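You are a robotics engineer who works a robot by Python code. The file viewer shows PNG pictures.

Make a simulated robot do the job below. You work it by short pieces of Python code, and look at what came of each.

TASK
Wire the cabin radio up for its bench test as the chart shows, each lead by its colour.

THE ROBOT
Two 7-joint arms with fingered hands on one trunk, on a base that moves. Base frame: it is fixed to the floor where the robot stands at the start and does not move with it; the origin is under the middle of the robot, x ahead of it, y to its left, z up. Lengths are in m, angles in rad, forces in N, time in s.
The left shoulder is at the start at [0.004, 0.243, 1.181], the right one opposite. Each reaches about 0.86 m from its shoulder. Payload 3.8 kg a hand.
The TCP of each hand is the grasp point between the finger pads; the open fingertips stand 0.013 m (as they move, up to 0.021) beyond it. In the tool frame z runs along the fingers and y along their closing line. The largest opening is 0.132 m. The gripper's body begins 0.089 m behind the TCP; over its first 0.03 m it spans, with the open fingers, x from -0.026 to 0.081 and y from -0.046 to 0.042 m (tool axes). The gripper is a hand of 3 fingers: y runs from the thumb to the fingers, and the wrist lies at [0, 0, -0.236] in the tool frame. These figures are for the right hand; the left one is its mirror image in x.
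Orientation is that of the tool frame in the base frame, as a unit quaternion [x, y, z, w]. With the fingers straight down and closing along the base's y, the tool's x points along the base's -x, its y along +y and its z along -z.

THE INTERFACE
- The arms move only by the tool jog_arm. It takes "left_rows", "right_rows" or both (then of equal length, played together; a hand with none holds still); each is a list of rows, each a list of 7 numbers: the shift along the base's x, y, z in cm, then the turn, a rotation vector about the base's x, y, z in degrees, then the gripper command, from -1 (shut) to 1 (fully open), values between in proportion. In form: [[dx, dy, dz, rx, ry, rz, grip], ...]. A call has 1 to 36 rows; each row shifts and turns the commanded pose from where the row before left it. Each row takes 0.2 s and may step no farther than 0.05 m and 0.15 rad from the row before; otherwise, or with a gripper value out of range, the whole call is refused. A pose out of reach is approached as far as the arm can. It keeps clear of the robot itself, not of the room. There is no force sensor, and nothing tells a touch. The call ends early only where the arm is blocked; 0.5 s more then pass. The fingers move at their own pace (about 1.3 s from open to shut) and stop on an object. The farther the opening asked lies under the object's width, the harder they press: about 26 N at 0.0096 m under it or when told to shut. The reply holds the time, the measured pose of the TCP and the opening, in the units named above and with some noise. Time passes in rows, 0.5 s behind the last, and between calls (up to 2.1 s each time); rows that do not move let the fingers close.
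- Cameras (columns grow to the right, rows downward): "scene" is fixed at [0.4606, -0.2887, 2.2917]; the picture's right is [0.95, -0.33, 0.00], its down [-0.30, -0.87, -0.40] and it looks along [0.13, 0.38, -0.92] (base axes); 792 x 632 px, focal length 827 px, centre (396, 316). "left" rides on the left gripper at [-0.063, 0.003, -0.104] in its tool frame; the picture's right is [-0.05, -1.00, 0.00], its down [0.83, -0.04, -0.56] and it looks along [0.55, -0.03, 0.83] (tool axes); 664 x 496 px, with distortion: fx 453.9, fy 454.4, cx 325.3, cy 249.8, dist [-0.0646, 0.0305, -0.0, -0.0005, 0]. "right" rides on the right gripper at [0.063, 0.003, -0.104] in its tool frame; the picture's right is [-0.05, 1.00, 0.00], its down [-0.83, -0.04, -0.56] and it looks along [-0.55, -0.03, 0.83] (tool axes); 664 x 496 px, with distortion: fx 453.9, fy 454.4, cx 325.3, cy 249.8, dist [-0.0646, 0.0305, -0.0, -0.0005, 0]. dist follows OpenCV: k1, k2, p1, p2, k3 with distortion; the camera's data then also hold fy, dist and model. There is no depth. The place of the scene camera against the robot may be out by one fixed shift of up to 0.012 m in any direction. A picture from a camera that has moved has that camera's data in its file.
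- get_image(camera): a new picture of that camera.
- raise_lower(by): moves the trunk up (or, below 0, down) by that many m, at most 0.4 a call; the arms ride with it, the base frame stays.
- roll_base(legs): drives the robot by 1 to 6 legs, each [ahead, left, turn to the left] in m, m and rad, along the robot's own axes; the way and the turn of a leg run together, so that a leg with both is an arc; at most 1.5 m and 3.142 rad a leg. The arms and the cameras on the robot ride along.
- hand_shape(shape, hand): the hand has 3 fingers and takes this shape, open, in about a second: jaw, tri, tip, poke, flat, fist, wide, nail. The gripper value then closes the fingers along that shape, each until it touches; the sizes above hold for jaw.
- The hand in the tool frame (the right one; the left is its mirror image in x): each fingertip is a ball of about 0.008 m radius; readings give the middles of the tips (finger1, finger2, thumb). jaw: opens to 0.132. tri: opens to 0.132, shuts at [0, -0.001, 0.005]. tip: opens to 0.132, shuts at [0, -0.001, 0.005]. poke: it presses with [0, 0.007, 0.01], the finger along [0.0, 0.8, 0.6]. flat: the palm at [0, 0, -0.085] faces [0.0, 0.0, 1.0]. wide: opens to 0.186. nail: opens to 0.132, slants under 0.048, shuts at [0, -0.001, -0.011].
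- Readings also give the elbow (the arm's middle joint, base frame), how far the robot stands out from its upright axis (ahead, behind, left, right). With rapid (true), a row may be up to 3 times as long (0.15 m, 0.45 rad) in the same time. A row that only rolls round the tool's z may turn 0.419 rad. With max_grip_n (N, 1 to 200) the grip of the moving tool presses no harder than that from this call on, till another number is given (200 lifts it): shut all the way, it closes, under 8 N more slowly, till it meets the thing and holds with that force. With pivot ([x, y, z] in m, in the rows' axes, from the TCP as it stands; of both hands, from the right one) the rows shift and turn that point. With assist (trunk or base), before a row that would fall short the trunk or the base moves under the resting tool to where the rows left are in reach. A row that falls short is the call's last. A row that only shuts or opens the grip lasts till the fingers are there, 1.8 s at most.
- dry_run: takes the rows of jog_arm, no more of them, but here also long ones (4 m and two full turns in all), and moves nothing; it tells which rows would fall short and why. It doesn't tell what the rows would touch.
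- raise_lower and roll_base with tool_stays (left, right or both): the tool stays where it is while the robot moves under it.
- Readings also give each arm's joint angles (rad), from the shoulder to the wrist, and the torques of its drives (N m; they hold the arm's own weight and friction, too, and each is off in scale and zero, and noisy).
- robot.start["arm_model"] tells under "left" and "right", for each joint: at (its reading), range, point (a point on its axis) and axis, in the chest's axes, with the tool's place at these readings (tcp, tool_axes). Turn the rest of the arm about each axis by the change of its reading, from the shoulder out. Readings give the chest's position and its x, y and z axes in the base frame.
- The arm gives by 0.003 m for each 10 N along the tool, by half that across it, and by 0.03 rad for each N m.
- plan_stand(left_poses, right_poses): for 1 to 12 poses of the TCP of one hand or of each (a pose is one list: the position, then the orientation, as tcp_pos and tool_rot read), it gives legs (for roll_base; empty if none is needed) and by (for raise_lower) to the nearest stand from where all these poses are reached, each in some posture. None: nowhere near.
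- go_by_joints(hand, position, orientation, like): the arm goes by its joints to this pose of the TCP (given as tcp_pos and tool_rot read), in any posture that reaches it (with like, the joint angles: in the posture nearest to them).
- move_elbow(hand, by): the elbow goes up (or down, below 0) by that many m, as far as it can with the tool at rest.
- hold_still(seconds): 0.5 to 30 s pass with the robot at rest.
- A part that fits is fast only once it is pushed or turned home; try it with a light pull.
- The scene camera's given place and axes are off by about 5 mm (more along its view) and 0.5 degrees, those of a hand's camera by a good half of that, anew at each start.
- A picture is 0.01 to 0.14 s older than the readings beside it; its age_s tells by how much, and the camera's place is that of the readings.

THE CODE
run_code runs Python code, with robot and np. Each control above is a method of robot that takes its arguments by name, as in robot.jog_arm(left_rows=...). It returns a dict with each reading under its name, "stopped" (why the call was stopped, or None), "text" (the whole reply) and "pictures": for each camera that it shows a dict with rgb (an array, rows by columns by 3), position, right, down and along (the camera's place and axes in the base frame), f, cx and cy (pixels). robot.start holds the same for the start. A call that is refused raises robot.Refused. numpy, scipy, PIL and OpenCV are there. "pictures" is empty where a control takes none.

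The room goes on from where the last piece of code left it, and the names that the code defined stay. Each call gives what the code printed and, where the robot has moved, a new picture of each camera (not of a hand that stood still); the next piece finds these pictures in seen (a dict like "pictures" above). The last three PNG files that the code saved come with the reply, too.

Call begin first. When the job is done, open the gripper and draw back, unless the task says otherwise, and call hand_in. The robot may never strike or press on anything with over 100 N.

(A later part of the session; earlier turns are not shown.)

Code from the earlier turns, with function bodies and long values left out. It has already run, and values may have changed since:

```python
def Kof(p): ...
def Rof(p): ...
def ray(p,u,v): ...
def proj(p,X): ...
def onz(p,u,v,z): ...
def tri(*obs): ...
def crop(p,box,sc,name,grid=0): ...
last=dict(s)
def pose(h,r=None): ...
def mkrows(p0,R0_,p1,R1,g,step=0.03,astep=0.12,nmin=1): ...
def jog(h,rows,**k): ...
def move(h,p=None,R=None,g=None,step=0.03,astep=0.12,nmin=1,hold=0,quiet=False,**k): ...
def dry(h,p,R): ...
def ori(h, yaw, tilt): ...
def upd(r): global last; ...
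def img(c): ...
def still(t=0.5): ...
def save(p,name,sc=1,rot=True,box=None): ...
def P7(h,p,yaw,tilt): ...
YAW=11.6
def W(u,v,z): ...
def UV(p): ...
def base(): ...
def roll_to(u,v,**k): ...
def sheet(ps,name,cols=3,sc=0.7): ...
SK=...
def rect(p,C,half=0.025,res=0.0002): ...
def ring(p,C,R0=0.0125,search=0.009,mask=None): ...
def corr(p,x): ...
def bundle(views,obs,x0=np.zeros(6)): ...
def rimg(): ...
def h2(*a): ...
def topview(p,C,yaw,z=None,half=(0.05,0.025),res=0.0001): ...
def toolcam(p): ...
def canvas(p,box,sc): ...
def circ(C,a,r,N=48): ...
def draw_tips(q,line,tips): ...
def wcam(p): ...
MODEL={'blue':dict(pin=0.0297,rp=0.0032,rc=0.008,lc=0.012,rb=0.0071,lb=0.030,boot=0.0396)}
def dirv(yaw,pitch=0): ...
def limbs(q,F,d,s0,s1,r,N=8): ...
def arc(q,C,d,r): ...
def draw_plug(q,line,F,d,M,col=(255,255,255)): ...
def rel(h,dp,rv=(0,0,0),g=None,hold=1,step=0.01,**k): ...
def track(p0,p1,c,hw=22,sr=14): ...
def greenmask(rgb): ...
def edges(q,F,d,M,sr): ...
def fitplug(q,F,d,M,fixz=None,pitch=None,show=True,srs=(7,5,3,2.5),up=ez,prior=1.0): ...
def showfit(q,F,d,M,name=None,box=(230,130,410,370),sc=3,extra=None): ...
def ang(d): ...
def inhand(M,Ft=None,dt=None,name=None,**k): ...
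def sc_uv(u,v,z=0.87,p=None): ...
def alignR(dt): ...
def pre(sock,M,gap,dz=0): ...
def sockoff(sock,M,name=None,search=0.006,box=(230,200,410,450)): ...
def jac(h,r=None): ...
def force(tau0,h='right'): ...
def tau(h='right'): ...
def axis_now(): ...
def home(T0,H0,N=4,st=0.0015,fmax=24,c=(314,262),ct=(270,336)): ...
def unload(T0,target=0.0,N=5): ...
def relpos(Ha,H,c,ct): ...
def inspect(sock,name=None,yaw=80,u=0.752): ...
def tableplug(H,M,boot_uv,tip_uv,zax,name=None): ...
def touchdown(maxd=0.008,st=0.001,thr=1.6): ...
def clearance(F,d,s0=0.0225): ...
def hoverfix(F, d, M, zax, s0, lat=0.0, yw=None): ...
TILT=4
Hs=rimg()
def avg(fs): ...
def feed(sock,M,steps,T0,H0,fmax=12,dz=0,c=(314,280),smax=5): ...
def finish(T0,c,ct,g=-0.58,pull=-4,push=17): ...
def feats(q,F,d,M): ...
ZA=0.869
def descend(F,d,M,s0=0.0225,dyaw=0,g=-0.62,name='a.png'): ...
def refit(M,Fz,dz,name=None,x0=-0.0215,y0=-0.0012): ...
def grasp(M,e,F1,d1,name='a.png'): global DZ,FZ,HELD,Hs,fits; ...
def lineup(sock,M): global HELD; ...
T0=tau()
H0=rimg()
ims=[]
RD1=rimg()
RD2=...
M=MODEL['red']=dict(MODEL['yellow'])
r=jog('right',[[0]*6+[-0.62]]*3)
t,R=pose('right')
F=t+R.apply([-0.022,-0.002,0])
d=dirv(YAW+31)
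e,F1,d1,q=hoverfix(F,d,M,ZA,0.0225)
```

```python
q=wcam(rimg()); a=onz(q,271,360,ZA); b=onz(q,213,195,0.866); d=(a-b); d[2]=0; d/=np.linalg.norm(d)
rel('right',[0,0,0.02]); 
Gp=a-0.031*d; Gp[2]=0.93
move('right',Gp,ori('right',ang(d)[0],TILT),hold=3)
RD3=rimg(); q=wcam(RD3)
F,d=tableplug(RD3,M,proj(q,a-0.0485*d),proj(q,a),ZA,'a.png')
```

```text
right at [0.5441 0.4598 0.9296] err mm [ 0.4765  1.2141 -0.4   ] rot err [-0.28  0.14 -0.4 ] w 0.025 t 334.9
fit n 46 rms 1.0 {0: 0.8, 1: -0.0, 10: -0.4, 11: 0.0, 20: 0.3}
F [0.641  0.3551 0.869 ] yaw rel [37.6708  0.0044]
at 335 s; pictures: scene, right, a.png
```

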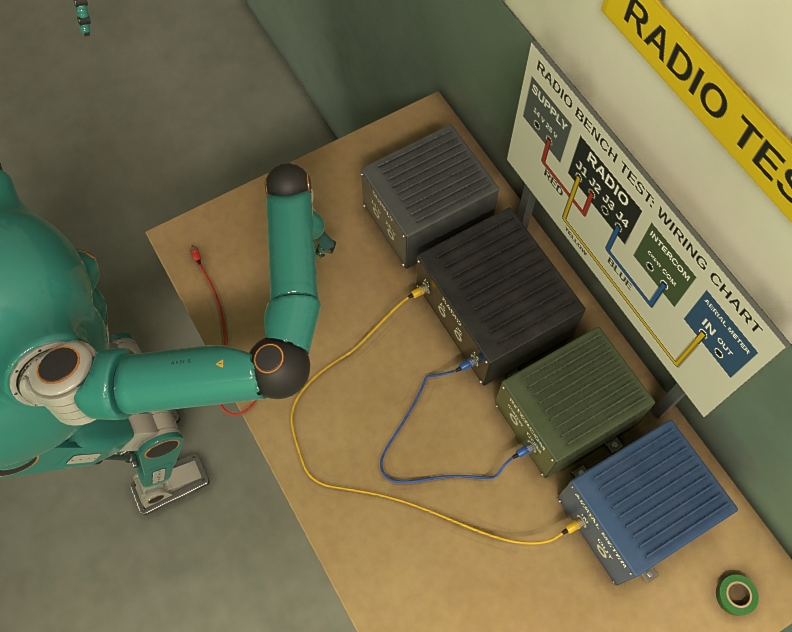

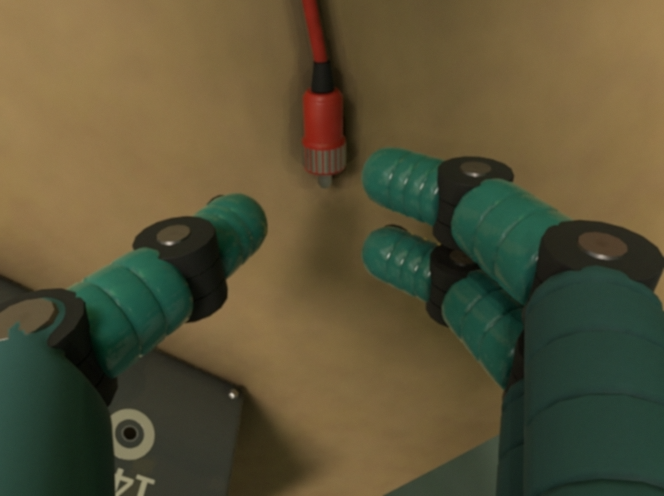

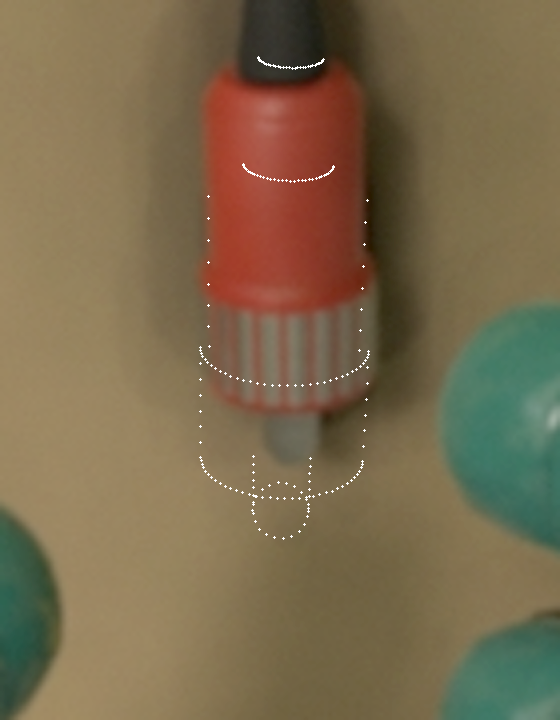

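```python
def descend(F,d,M,s0=0.0225,dyaw=0,g=-0.62,name='a.png'):
    yw=ang(d)[0]+dyaw; G=F-s0*d; G[2]=0.8765; R=ori('right',yw,TILT)
    dd=dry('right',G,R)
    if not dd.startswith('every'): print(dd); return
    move('right',G+[0,0,0.05],R,g=g,hold=1,quiet=True)
    move('right',G+[0,0,0.022],R,hold=2,step=0.012)
    e,F1,d1,q=hoverfix(F,d,M,ZA,s0)
    rel('right',[e[0],e[1],0.878-pose('right')[0][2]],step=0.008)
    touchdown(maxd=0.007,thr=3.0)
    rel('right',[0,0,0.0008])
    e,F1,d1,q=hoverfix(F1,d1,M,ZA,s0)
    showfit(q,F1,d1,M,name)
    return e,F1,d1
F,d=tableplug(RD3,M,(320,61),(326,186),ZA)
e,F1,d1=descend(F,d,M)
```

```text
fit n 51 rms 0.45 {0: 0.2, 1: 0.0, 10: 0.5, 11: -0.4, 12: 0.0, 20: -0.0}
F [0.6337 0.3506 0.869 ] yaw rel [40.8099  0.0038]
right at [0.5362 0.4549 0.8979] err mm [-0.342   1.8437 -0.6   ] rot err [ 0.14 -0.15  0.1 ] w 0.025 t 336.7
fit n 50 rms 0.48 {0: 0.3, 1: 0.0, 10: 0.6, 11: -0.2, 12: 0.0, 20: 0.3}
shift [ -0.6  -1.7 -28.9] yaw diff -0.1
  down 1 z 0.878 F [ 0.4  0.3 -0.5]
  down 2 z 0.876 F [ 0.2 -0.  -0.2]
  down 3 z 0.8752 F [ 0.7 -0.2 -2.3]
  down 4 z 0.8749 F [ 0.7 -0.5 -3.2]
fit n 50 rms 0.5 {0: 0.3, 1: -0.0, 10: 0.6, 11: -0.2, 12: 0.0, 20: -0.2}
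shift [-0.7  0.4 -6.4] yaw diff 0.1
at 341 s; pictures: scene, right, a.png
```

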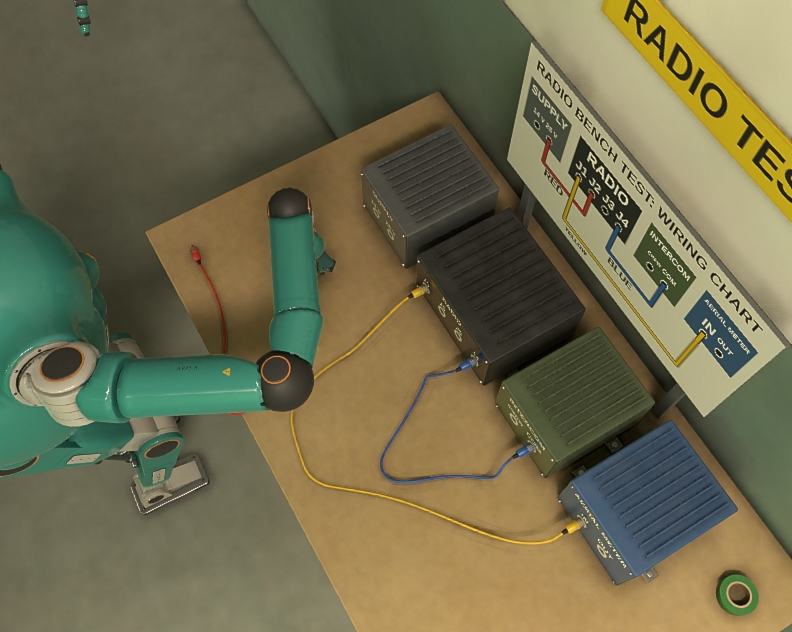

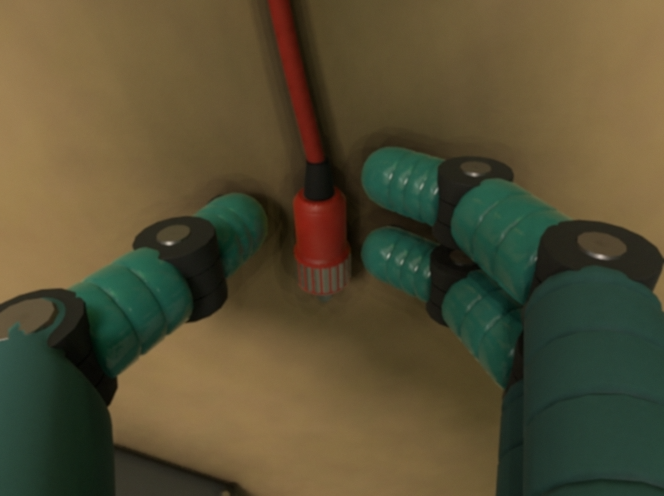

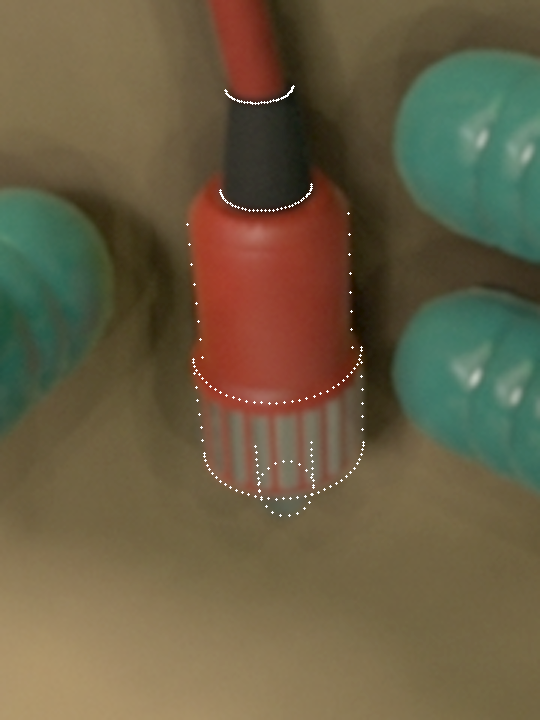

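```python
grasp(M,e,F1,d1)
still(2.0); H=rimg(); print('creep',track(Hs,H,(315,272),hw=16,sr=10),track(Hs,H,(312,200),hw=10,sr=10),last['right_width'])
```

```text
fit n 50 rms 0.5 {0: 0.3, 1: 0.0, 10: 0.5, 11: -0.1, 12: -0.0, 20: -0.0}
before closing [-21.8301   0.4534   8.0926] [-0.9974  0.003   0.0723]
0.0083 [[0.0119, 0.0118, 0.0055], [-0.0122, 0.0141, 0.0046], [-0.0004, -0.0117, 0.0034]]
fit n 38 rms 0.36 {0: -0.0, 1: -0.3, 10: -0.0, 11: 0.2, 12: 0.2, 20: -0.2}
in hand F [-21.7553  -0.8205   8.2131] d [-0.996  -0.053   0.0713] world [37.9796  0.1529] w 0.0082
shift on lifting [ 0.   -0.25] [0. 0.]
creep [0. 0.] [0. 0.] 0.0082
at 347 s; pictures: scene, right, a.png
```

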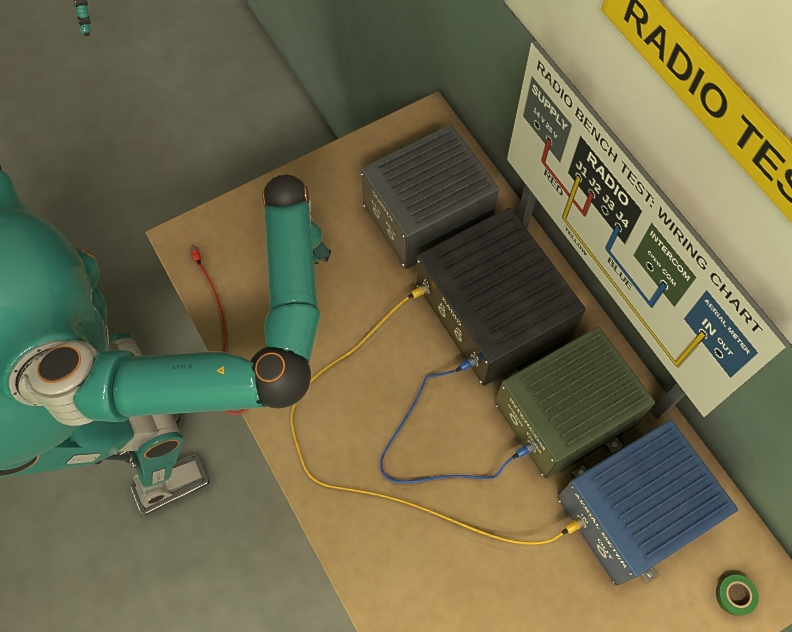

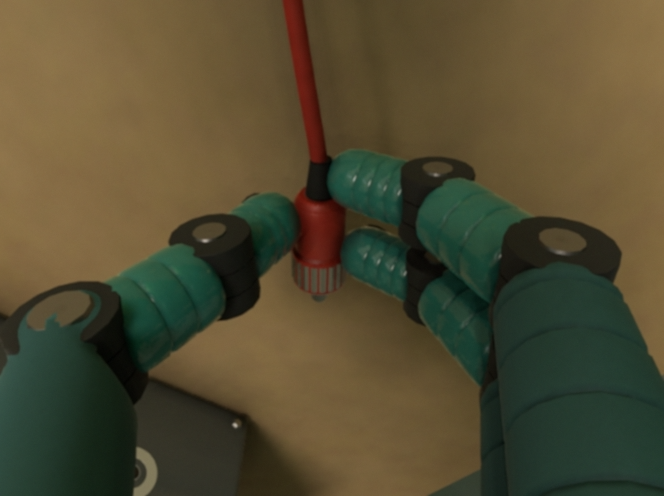

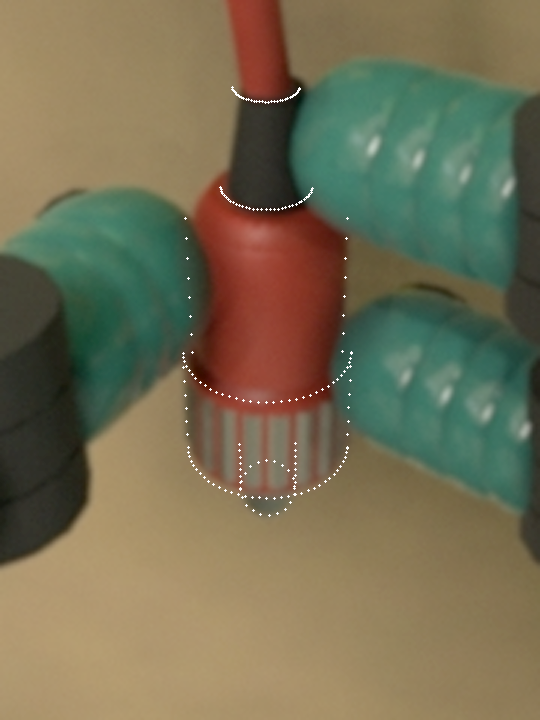

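```python
move('right',W(0.69,0.28,0.965),ori('right',YAW+15,TILT),step=0.015,astep=0.1,quiet=True)
print(last['right_width'])
move('right',W(0.705,0.11,0.965),ori('right',YAW+2,TILT),step=0.015,astep=0.1,quiet=True)
print(last['right_width'])
e=lineup('J2',M)
```

```text
0.0082
0.0082
[0.7133 0.1115 0.9196] every row is in reach
right fingertips at the last pose, as now bent (base frame): [[0.712, 0.273, 0.914], [0.735, 0.281, 0.916], [0.73, 0.253, 0.916]]
right at [0.6766 0.2541 0.921 ] err mm [0.258  1.4653 1.3866] rot err [-0.18  0.03 -0.04] w 0.0082 t 353.1
fit n 37 rms 0.55 {0: 0.1, 1: -0.2, 10: 0.2, 11: 0.0, 12: 0.0, 20: -0.2}
in hand F [-21.9457  -0.8824   8.1889] d [-0.9959 -0.0566  0.0709] world [-0.2448 -0.0384] w 0.0082
ring inl 72 r 12.31 off(plane) [34.1 -2.  -2.3] off(radius) [34.5 -2.  -2.6] axis [-0.3 -0.1] tcp [713.9 112.9 921. ]
ring inl 71 r 12.16 off(plane) [12.2 -0.1  1.7] off(radius) [13.9 -0.2  0.2] axis [-0.3 -0. ] tcp [734.5 112.2 917.6]
at 355 s; pictures: scene, right, a.png
```

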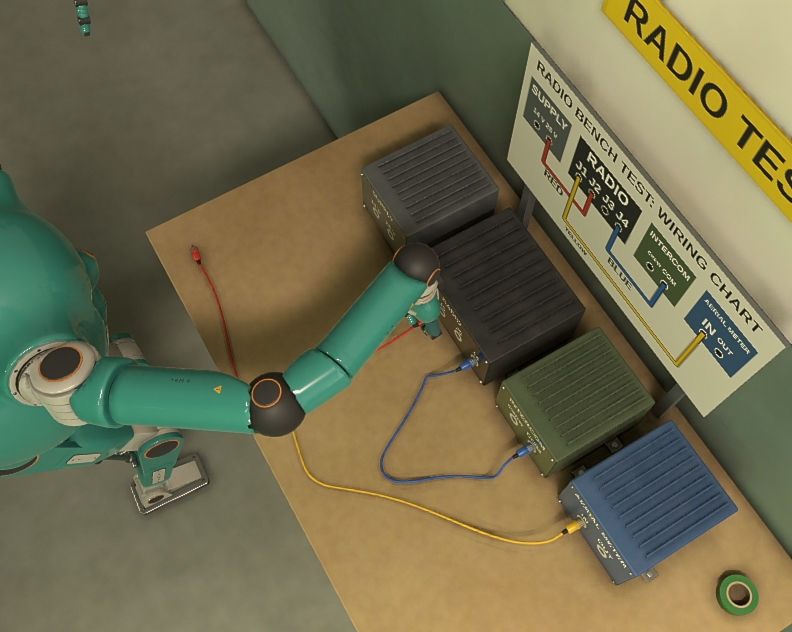

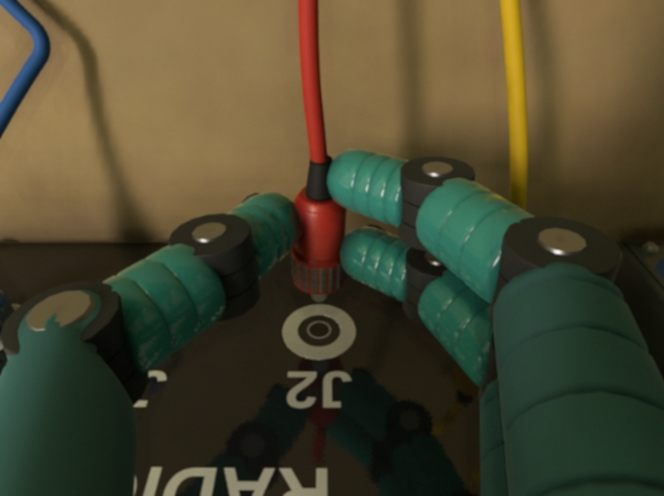

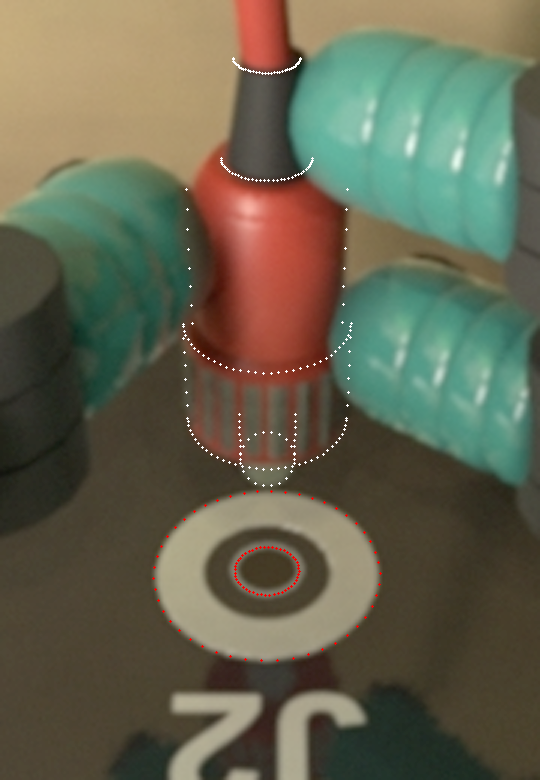

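```python
def enter(sock,M,e,c):
    global T0,H0,ims
    rel('right',W(0.008,e[1]*0.8,e[2]),hold=2,step=0.004)
    a,b,H=sockoff(sock,M); e=(a+b)/2
    if abs(e[1])>0.0005 or abs(e[2])>0.0008: rel('right',W(0,e[1]*0.8,e[2]*0.6))
    T0=tau(); H0=rimg(); ims=[]
    f=feed(sock,M,[0.002]*6,T0,H0,fmax=3.5,c=c)
    sheet(ims[-4:],'a.png',cols=4,sc=1)
enter('J2',M,e,(318,262))
```

```text
ring inl 62 r 12.28 off(plane) [ 7.1 -0.8  0. ] off(radius) [ 7.8 -0.9 -0.6] axis [-0.3 -0.1] tcp [740.9 112.2 918.6]
0 tcp [743.7 110.2 916.4] F [-0.1 -0.   1.4] slip [0. 0.] gap [12.   0.2  2. ] 59 w 0.0082
1 tcp [746.  110.3 917.5] F [0.3 0.  0.6] slip [0. 0.] gap [9.7 0.  2.1] 55 w 0.0082
2 tcp [746.9 110.7 916.7] F [ 0.6  0.2 -0. ] slip [0. 0.] gap [8.2 0.3 2.1] 55 w 0.0082
3 tcp [748.4 110.8 918.8] F [ 3.  -0.5 -1. ] slip [ 0.5 -0.5] gap [ 7.8 -0.1  1.6] 43 w 0.0083
4 tcp [749.5 110.5 917.6] F [ 5.1 -1.1  0.6] slip [ 1. -1.] gap [5.7 0.3 1.9] 42 w 0.0083
at 359 s; pictures: scene, right, a.png
```

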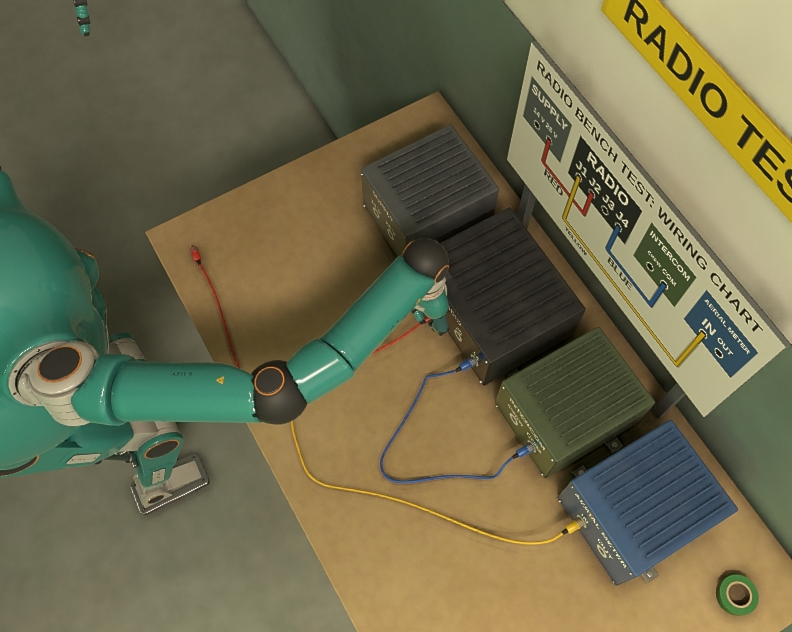

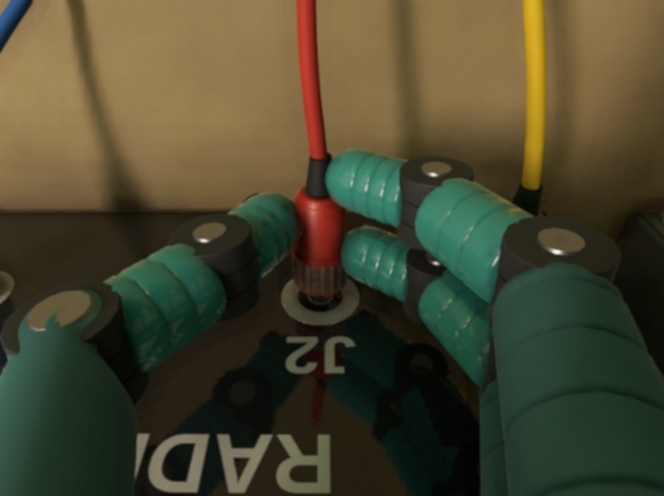

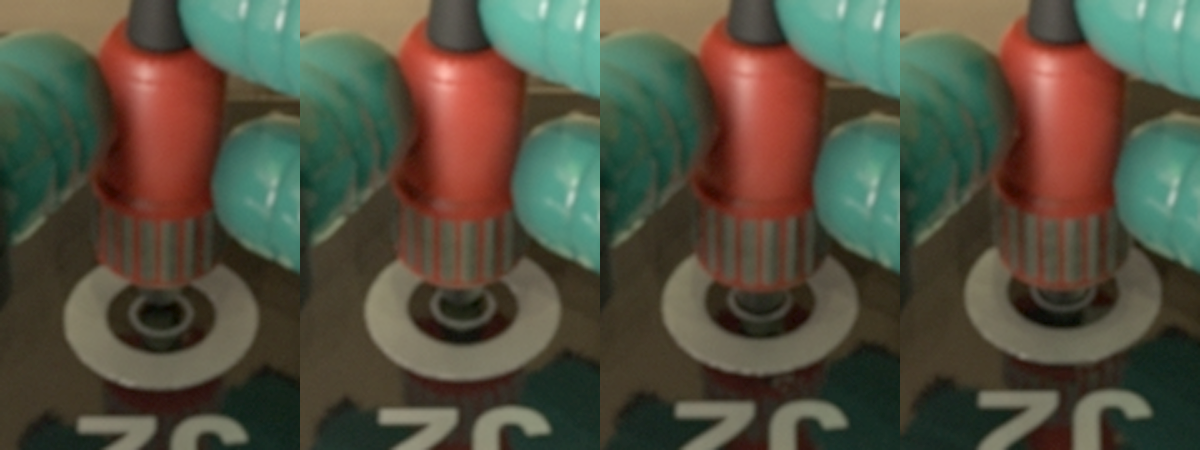

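```python
jog('right',[[0]*6+[-1]]*2,max_grip_n=20); ims=[]
f=feed('J2',M,[0.002]*7,T0,H0,fmax=16,c=(318,262),smax=5,dz=0.0008)
if f[0]>15 and UV(pose('right')[0])[0]>0.755: H=home(T0,H0,N=2,c=(318,262),ct=(320,332),fmax=21)
sheet(ims[-5:],'a.png',cols=5,sc=0.8)
```

```text
0 tcp [750.6 110.2 918.4] F [ 7.3 -0.5  0.5] slip [ 3.  -1.5] gap [6.  0.4 0.3] 41 w 0.0084
1 tcp [751.7 109.9 917.8] F [10.3 -0.9  0.4] slip [ 3.5  -1.75] gap [4.1 0.6 1.4] 33 w 0.0084
2 tcp [752.8 109.2 918.5] F [13.1 -0.7  0.3] slip [ 3.5  -2.25] gap [3.7 0.5 0.9] 32 w 0.0084
3 tcp [756.4 109.8 918.6] F [10.7 -0.6  0.4] slip [ 3.5  -2.25] gap None  w 0.0084
4 tcp [756.6 110.8 918.4] F [14.4 -0.2 -3. ] slip [ 3.75 -2.75] gap None  w 0.0082
5 tcp [756.7 110.2 918.9] F [18.8 -0.7 -1.8] slip [ 4.25 -3.75] gap None  w 0.0082
0 tcp [757. 110. 919.] F [21.9 -1.7 -2.2] slip [ 4.5  -4.25] panel [ 0.5  -0.75] w 0.0082
at 364 s; pictures: scene, right, a.png
```

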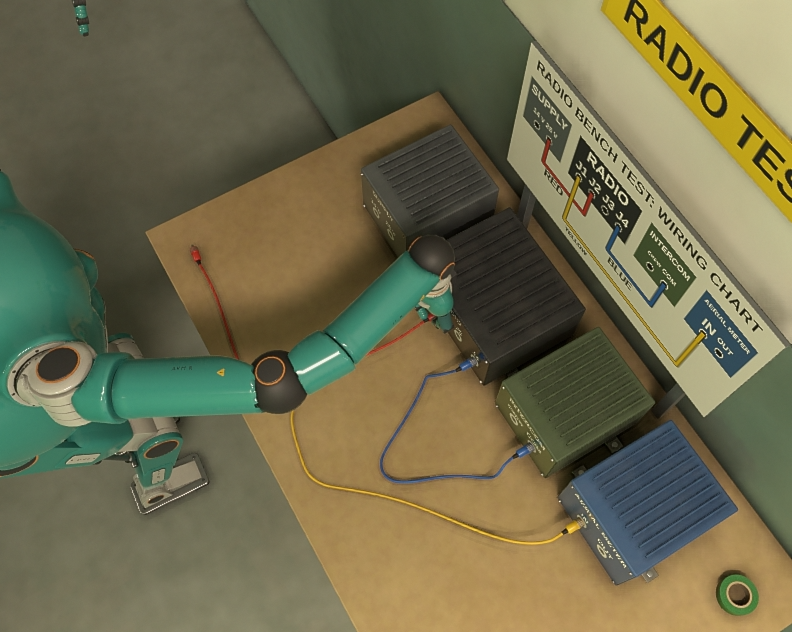

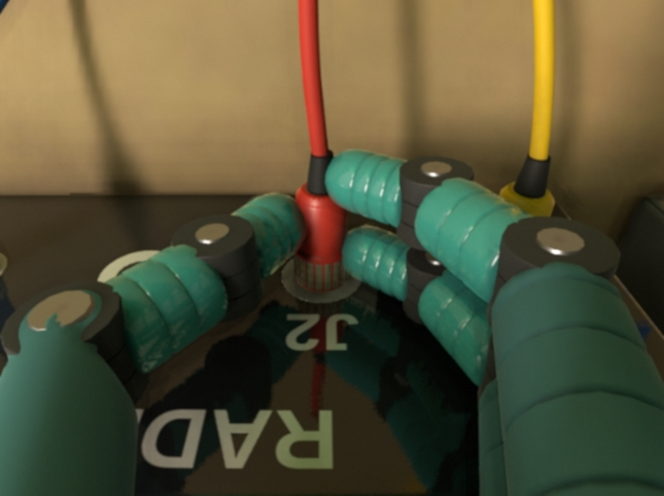

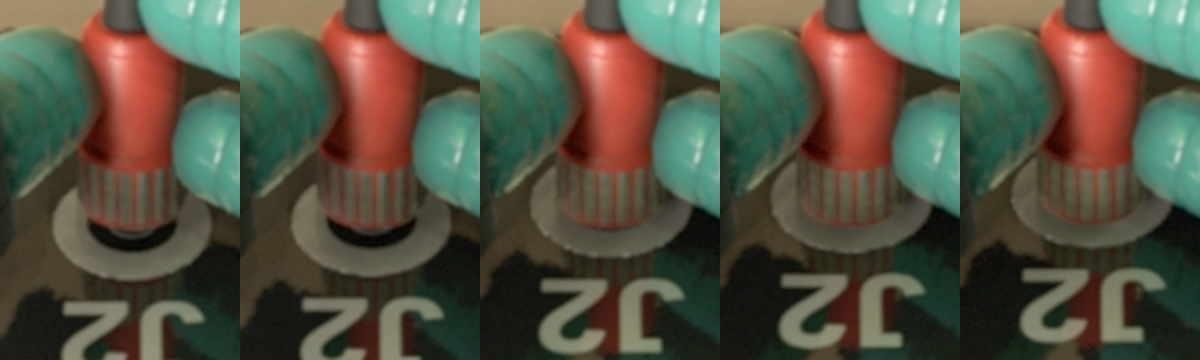

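```python
finish(T0,(322,258),(321,332),g=-0.64)
rel('right',W(0,0,0.03))
jog('right',[[0]*6+[-0.2]])
im=inspect('J2','a.png',yaw=80,u=0.75)
```

```text
unloaded [-1.  -0.3 -1.7] [0.25 1.25]
pull [-3.3 -0.1 -0.8] [0.   1.25]
push [17.1 -1.6 -1.5] [0. 1.]
unloaded [ 3.1 -0.2 -0.6] [-0.5  0.5]
0.0247
at 377 s; pictures: scene, right, a.png
```

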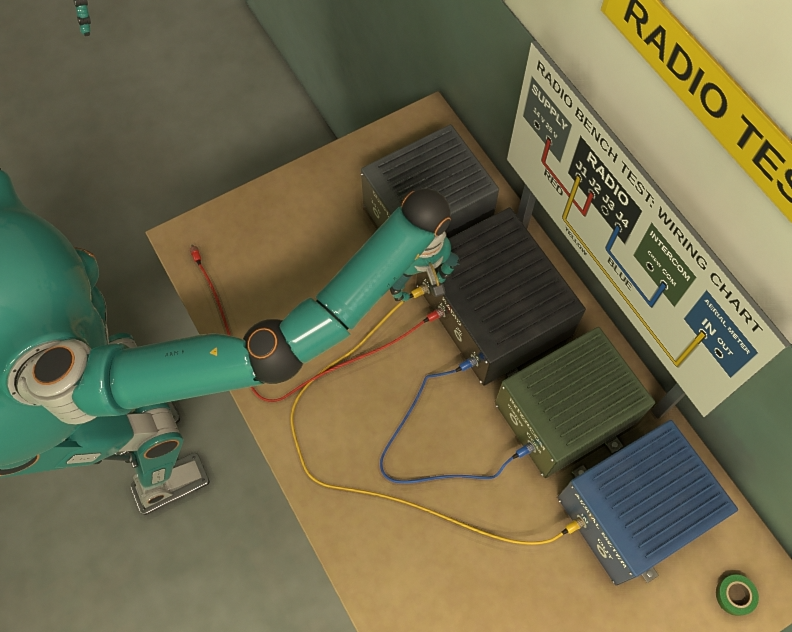

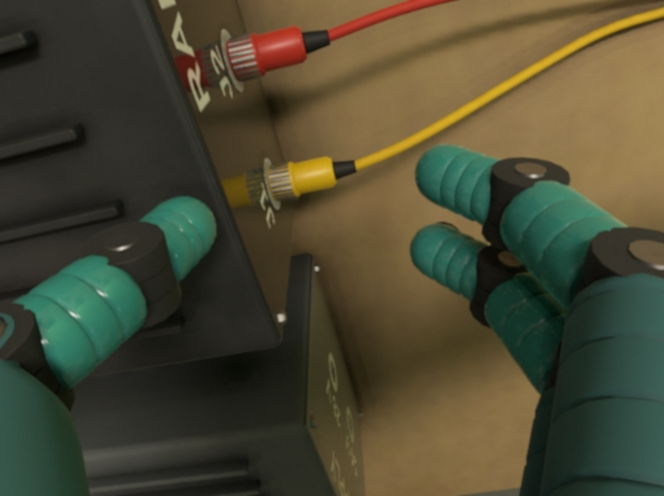

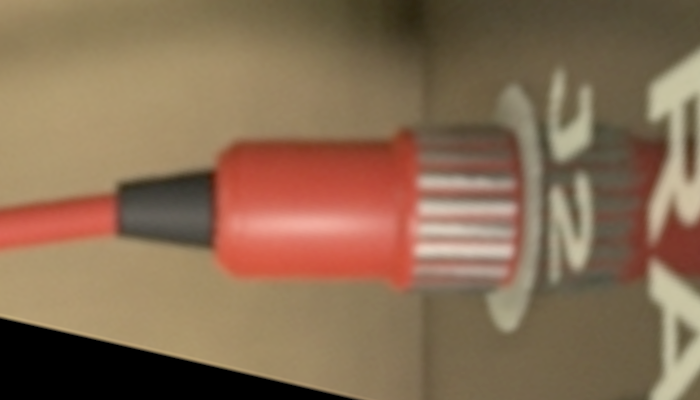

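```python
move('right',W(0.58,0.3,1.02),ori('right',YAW+83,4),quiet=True)
move('right',W(0.445,0.465,0.95),ori('right',YAW+83,4),hold=3); RD4=rimg(); q=wcam(RD4)
b=onz(wcam(RD2),429,47,ZA); a=onz(wcam(RD2),420.5,163,ZA)
F,d=tableplug(RD4,M,proj(q,b),proj(q,a),ZA,'a.png')
```

```text
right at [0.3388 0.5447 0.9504] err mm [-3.6098 -0.2822  0.4   ] rot err [0.06 0.   0.1 ] w 0.0526 t 381.7
fit n 51 rms 0.52 {0: 0.2, 1: -0.0, 10: 0.3, 11: -0.7, 12: 0.3, 20: -0.1}
F [0.4462 0.4845 0.869 ] yaw rel [83.857   0.0026]
at 382 s; pictures: scene, right, a.png
```

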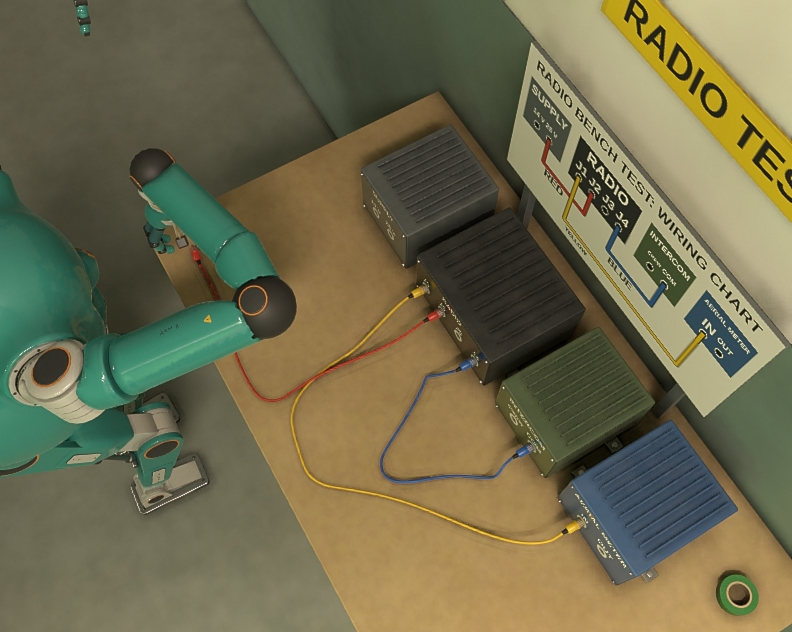

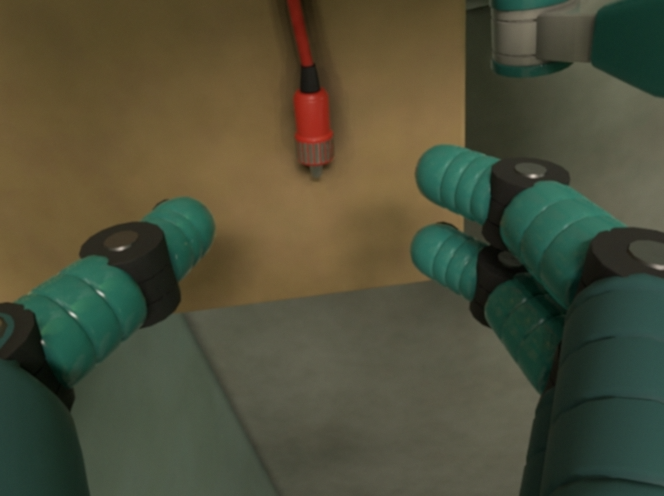

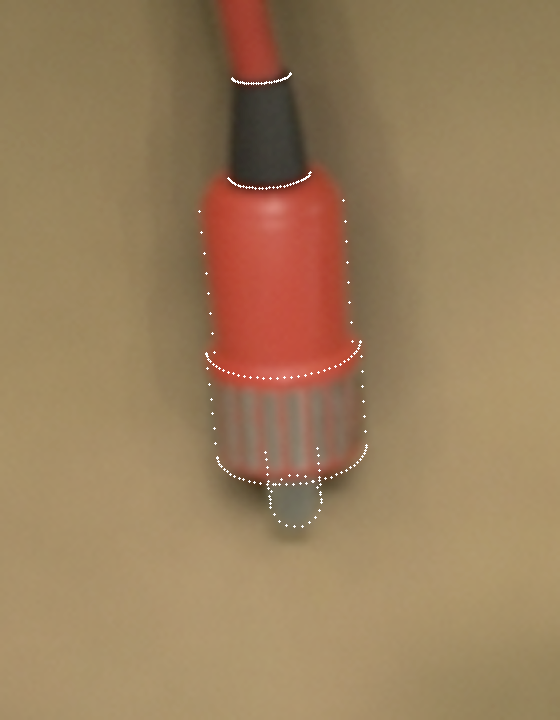

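```python
e,F1,d1=descend(F,d,M)
```

```text
right at [0.342  0.5414 0.8975] err mm [ 0.2022 -0.539  -1.    ] rot err [-0.03  0.04  0.22] w 0.0248 t 383.9
fit n 50 rms 0.67 {0: 0.0, 1: -0.1, 10: -0.0, 11: -0.2, 12: 0.5, 20: -0.3}
shift [ -0.2   0.9 -28.5] yaw diff 0.0
  down 1 z 0.8776 F [-0.1  0.7 -1.9]
  down 2 z 0.8759 F [ 0.1  0.2 -0.5]
  down 3 z 0.8749 F [ 0.1  0.3 -0.6]
  down 4 z 0.8746 F [ 0.5  0.2 -2.5]
  down 5 z 0.8744 F [ 1.   0.4 -3.4]
fit n 51 rms 0.73 {0: 0.1, 1: -0.3, 10: -0.3, 11: -0.0, 12: 0.7, 20: -0.5}
shift [-0.5  0.7 -5.4] yaw diff 0.1
at 388 s; pictures: scene, right, a.png
```

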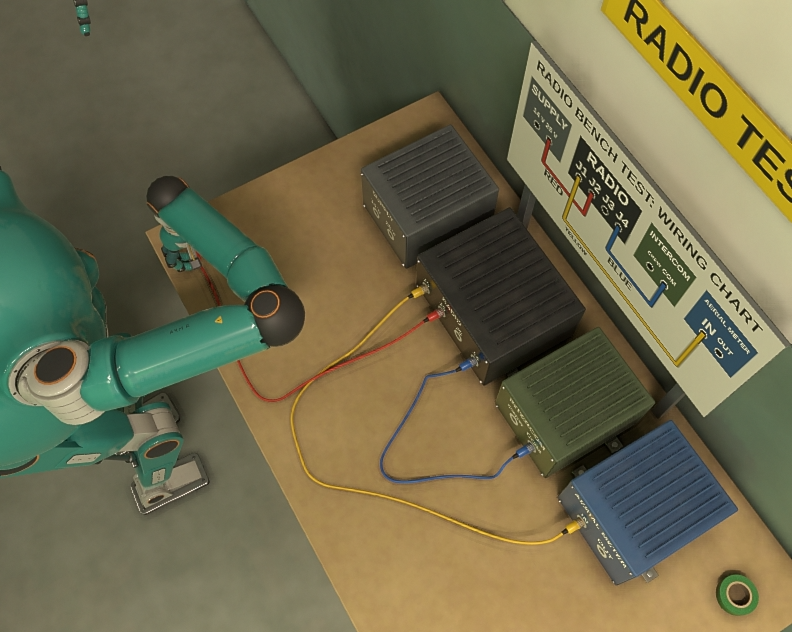

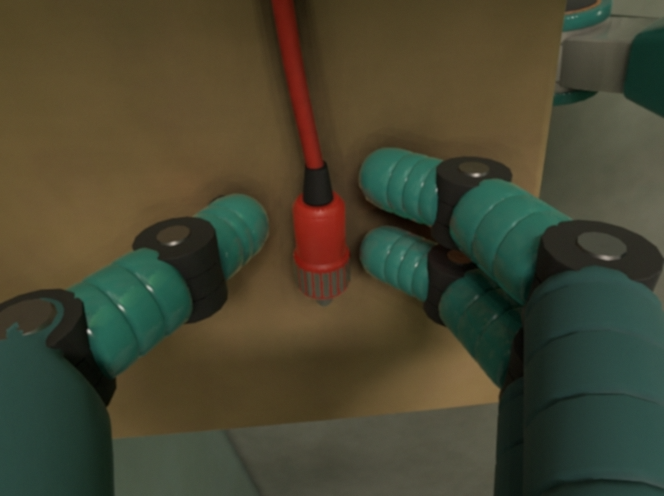

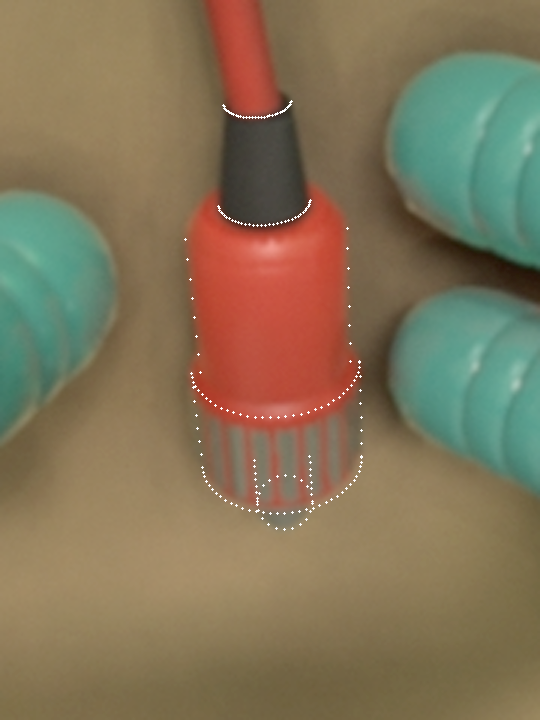

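```python
grasp(M,e*0.7,F1,d1)
still(2.0); H=rimg(); print('creep',track(Hs,H,(315,272),hw=16,sr=10),track(Hs,H,(312,200),hw=10,sr=10),last['right_width'])
```

```text
fit n 50 rms 0.78 {0: 0.2, 1: -0.2, 10: -0.2, 11: 0.0, 12: 0.5, 20: -0.3}
before closing [-22.4531   0.6843   7.0838] [-0.9977 -0.0003  0.0683]
0.01 [[0.0121, 0.0094, 0.0048], [-0.012, 0.013, 0.005], [-0.0001, -0.0139, 0.0035]]
fit n 38 rms 0.42 {0: 0.5, 1: -0.3, 10: -0.3, 11: 0.0, 12: 0.4, 20: -0.3}
in hand F [-22.4922  -2.2264   7.7137] d [-0.9973 -0.0256  0.0694] world [82.5412  0.1647] w 0.0102
shift on lifting [-0.75  0.  ] [-0.75  0.25]
creep [0. 0.] [0. 0.] 0.0102
at 394 s; pictures: scene, right, a.png
```

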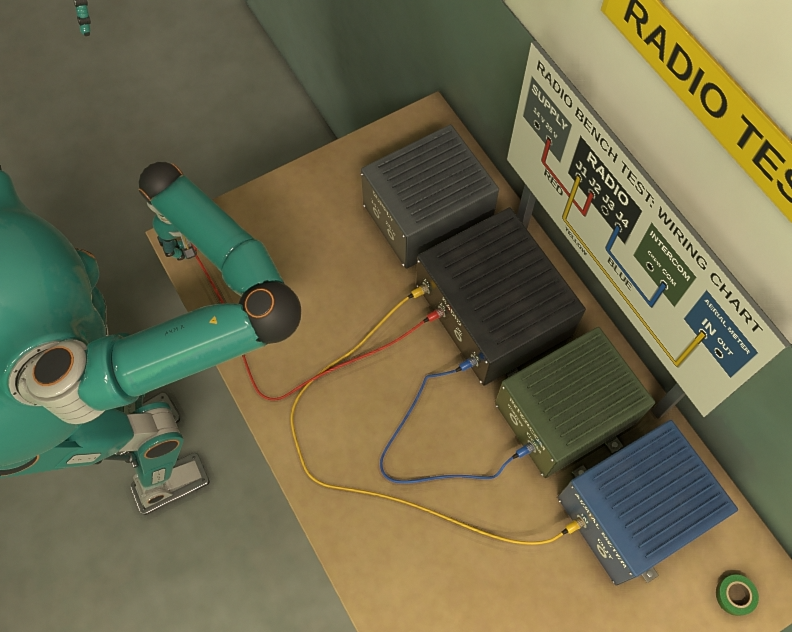

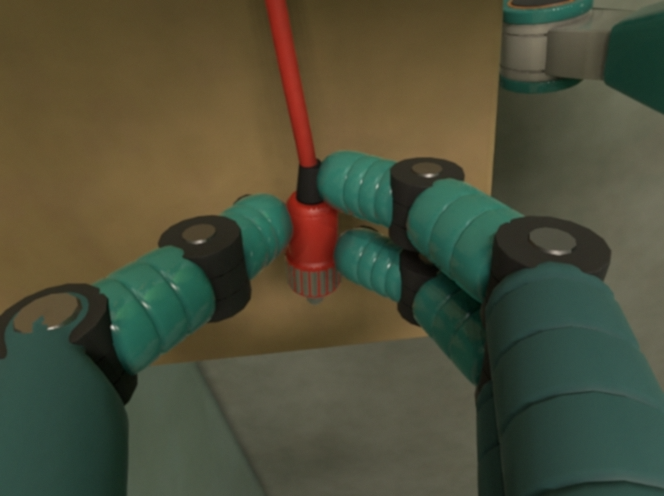

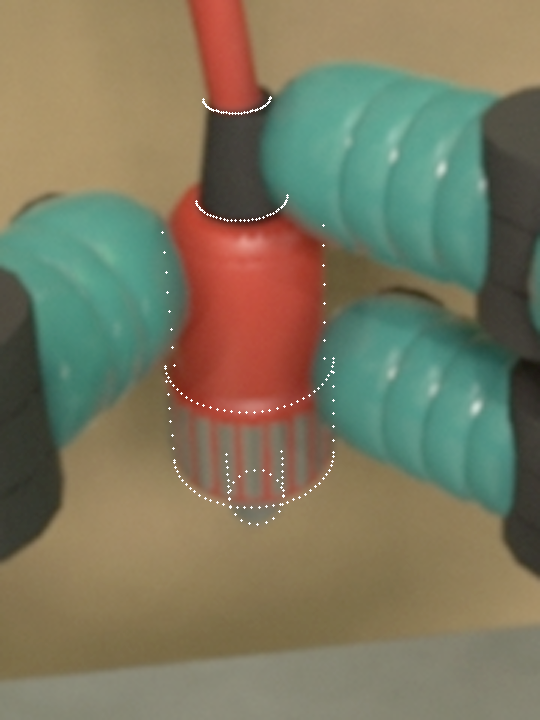

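```python
SK['28V']=W(0.780,0.2957,0.9135)
move('right',W(0.60,0.40,0.94),ori('right',YAW+40,TILT),step=0.015,astep=0.1,quiet=True); print(last['right_width'])
move('right',W(0.69,0.30,0.93),ori('right',YAW+2,TILT),step=0.015,astep=0.1,quiet=True); print(last['right_width'])
e=lineup('28V',M)
```

```text
0.0102
0.0102
[0.7131 0.2973 0.9196] every row is in reach
right fingertips at the last pose, as now bent (base frame): [[0.677, 0.452, 0.914], [0.7, 0.461, 0.916], [0.694, 0.433, 0.916]]
right at [0.6397 0.4352 0.9187] err mm [ 0.9754  0.5506 -0.9339] rot err [ 0.14 -0.04 -0.3 ] w 0.0102 t 400.5
fit n 37 rms 0.5 {0: 0.3, 1: -0.2, 10: 0.0, 11: 0.0, 12: 0.2, 20: -0.5}
in hand F [-22.7084  -2.3116   7.7079] d [-0.9974 -0.0198  0.0694] world [0.0266 0.0681] w 0.0102
ring inl 72 r 12.19 off(plane) [32.1 -0.2 -0.7] off(radius) [33.9 -0.3 -2.1] axis [-0.2  0.2] tcp [714.1 297.7 918.7]
ring inl 72 r 12.06 off(plane) [12.7 -0.2  1.5] off(radius) [15.3 -0.4 -0.9] axis [-0.2  0.1] tcp [733.1 297.5 918.7]
at 401 s; pictures: scene, right, a.png
```

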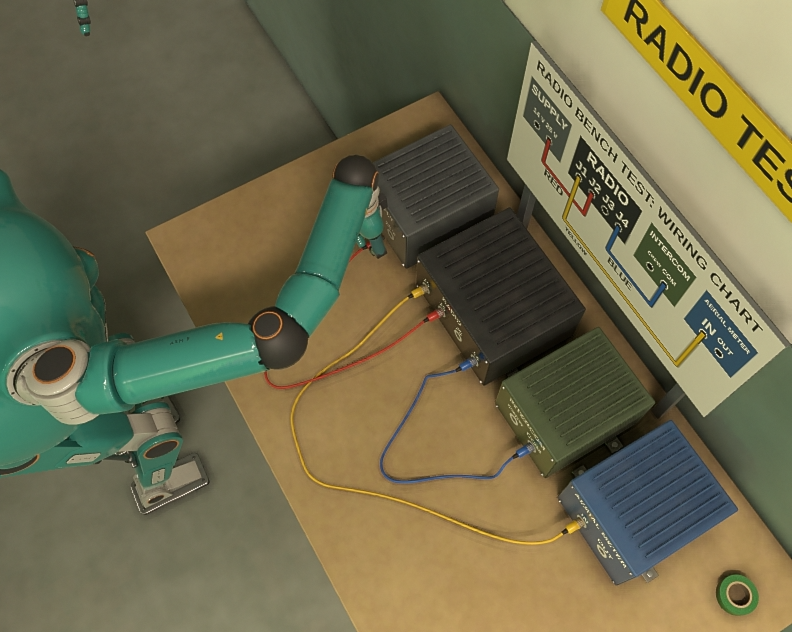

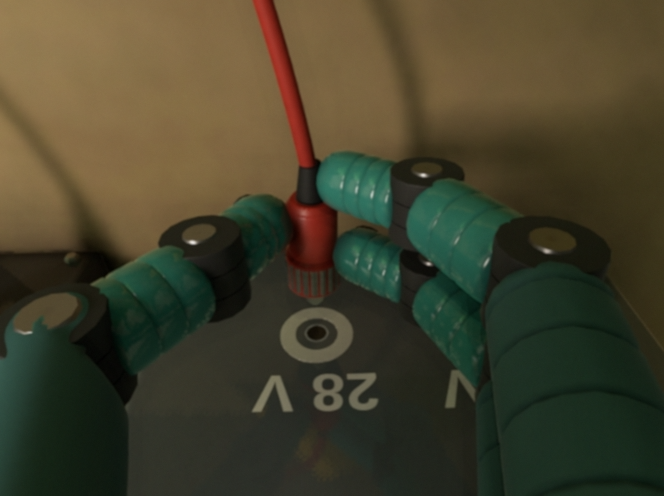

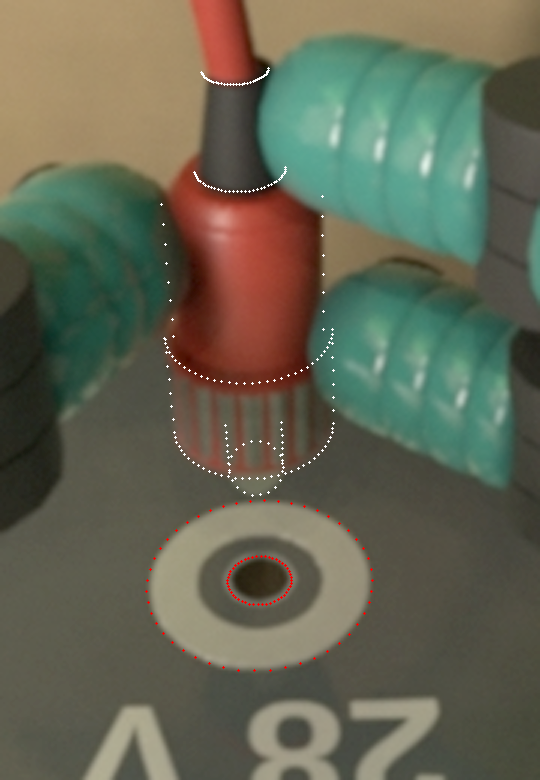

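```python
enter('28V',M,e+[0,0,0.0003],(312,266))
```

```text
ring inl 58 r 12.17 off(plane) [ 4.9 -0.1  0.2] off(radius) [ 6.4 -0.1 -1.3] axis [-0.2  0.1] tcp [741.7 298.8 917.8]
0 tcp [744.1 296.2 916.7] F [-0.4 -0.1  0.8] slip [0. 0.] gap [10.6  0.2  1.6] 56 w 0.0102
1 tcp [745.5 299.  918.8] F [ 0.2 -0.3  0.1] slip [ 0.25 -0.25] gap [8.5 0.1 0.9] 39 w 0.0102
2 tcp [747.6 296.4 919.2] F [ 2.3 -0.6 -0.3] slip [ 0.5 -0.5] gap [8.  0.1 0.1] 32 w 0.0103
3 tcp [748.2 296.9 919.1] F [ 3.3 -0.5 -0.2] slip [ 0.5 -1. ] gap [ 7.2  0.2 -0.4] 30 w 0.0103
4 tcp [747.8 298.1 917.8] F [ 5.8 -0.6 -0.3] slip [ 0.   -1.25] gap [ 6.4 -0.2  0. ] 29 w 0.0103
at 406 s; pictures: scene, right, a.png
```

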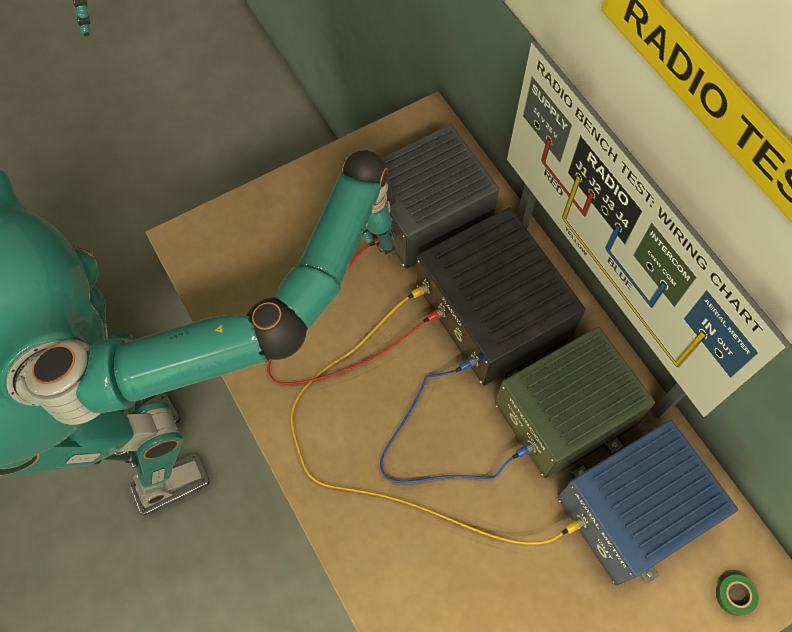

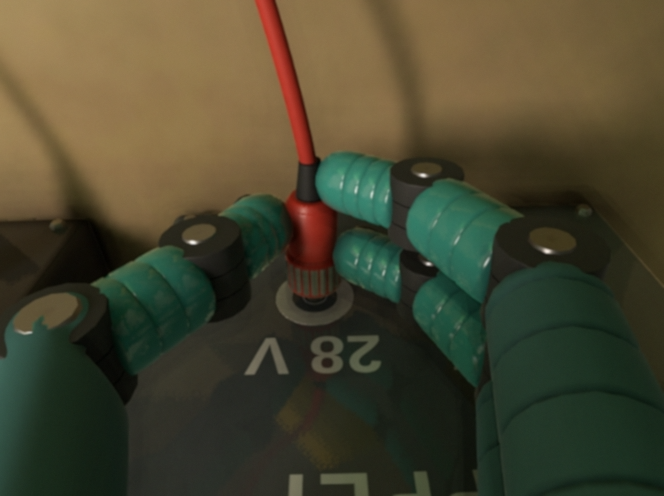

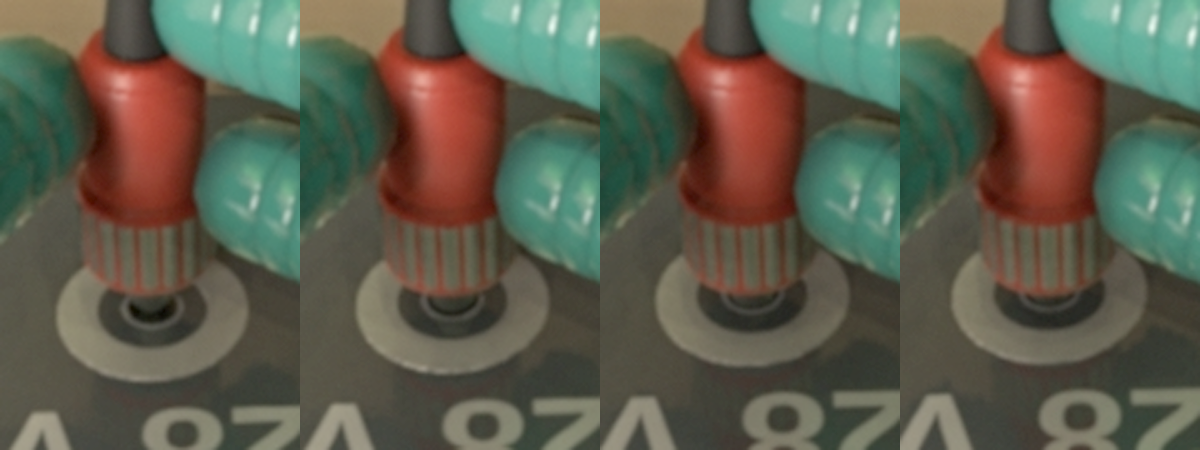

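```python
jog('right',[[0]*6+[-1]]*2,max_grip_n=20); ims=[]
f=feed('28V',M,[0.002]*8,T0,H0,fmax=16,c=(312,266),smax=5)
if f[0]>15 and UV(pose('right')[0])[0]>0.7545: H=home(T0,H0,N=2,c=(312,266),ct=(330,334),fmax=21)
sheet(ims[-5:],'a.png',cols=5,sc=0.8)
```

```text
0 tcp [750.3 298.3 918.9] F [ 7.5 -0.5  0.8] slip [ 1.  -1.5] gap None  w 0.01
1 tcp [752.6 296.7 918.3] F [10.9 -0.4 -0.1] slip [ 0.75 -1.75] gap None  w 0.01
2 tcp [753.5 296.4 918.1] F [14.6 -0.5 -1.4] slip [ 1.   -2.25] gap None  w 0.01
3 tcp [756.4 296.9 918.3] F [10.5 -0.2 -0.6] slip [ 0.75 -1.75] gap None  w 0.01
4 tcp [756.9 297.7 920.4] F [13.2 -0.4 -0.8] slip [ 1.25 -2.5 ] gap None  w 0.01
5 tcp [757.4 297.7 920.5] F [19.9  0.6 -2.4] slip [ 1.   -3.25] gap None  w 0.01
0 tcp [758.8 297.4 919.7] F [22.3  1.2 -2.3] slip [ 1.  -3.5] panel [-0.25 -0.25] w 0.01
at 410 s; pictures: scene, right, a.png
```

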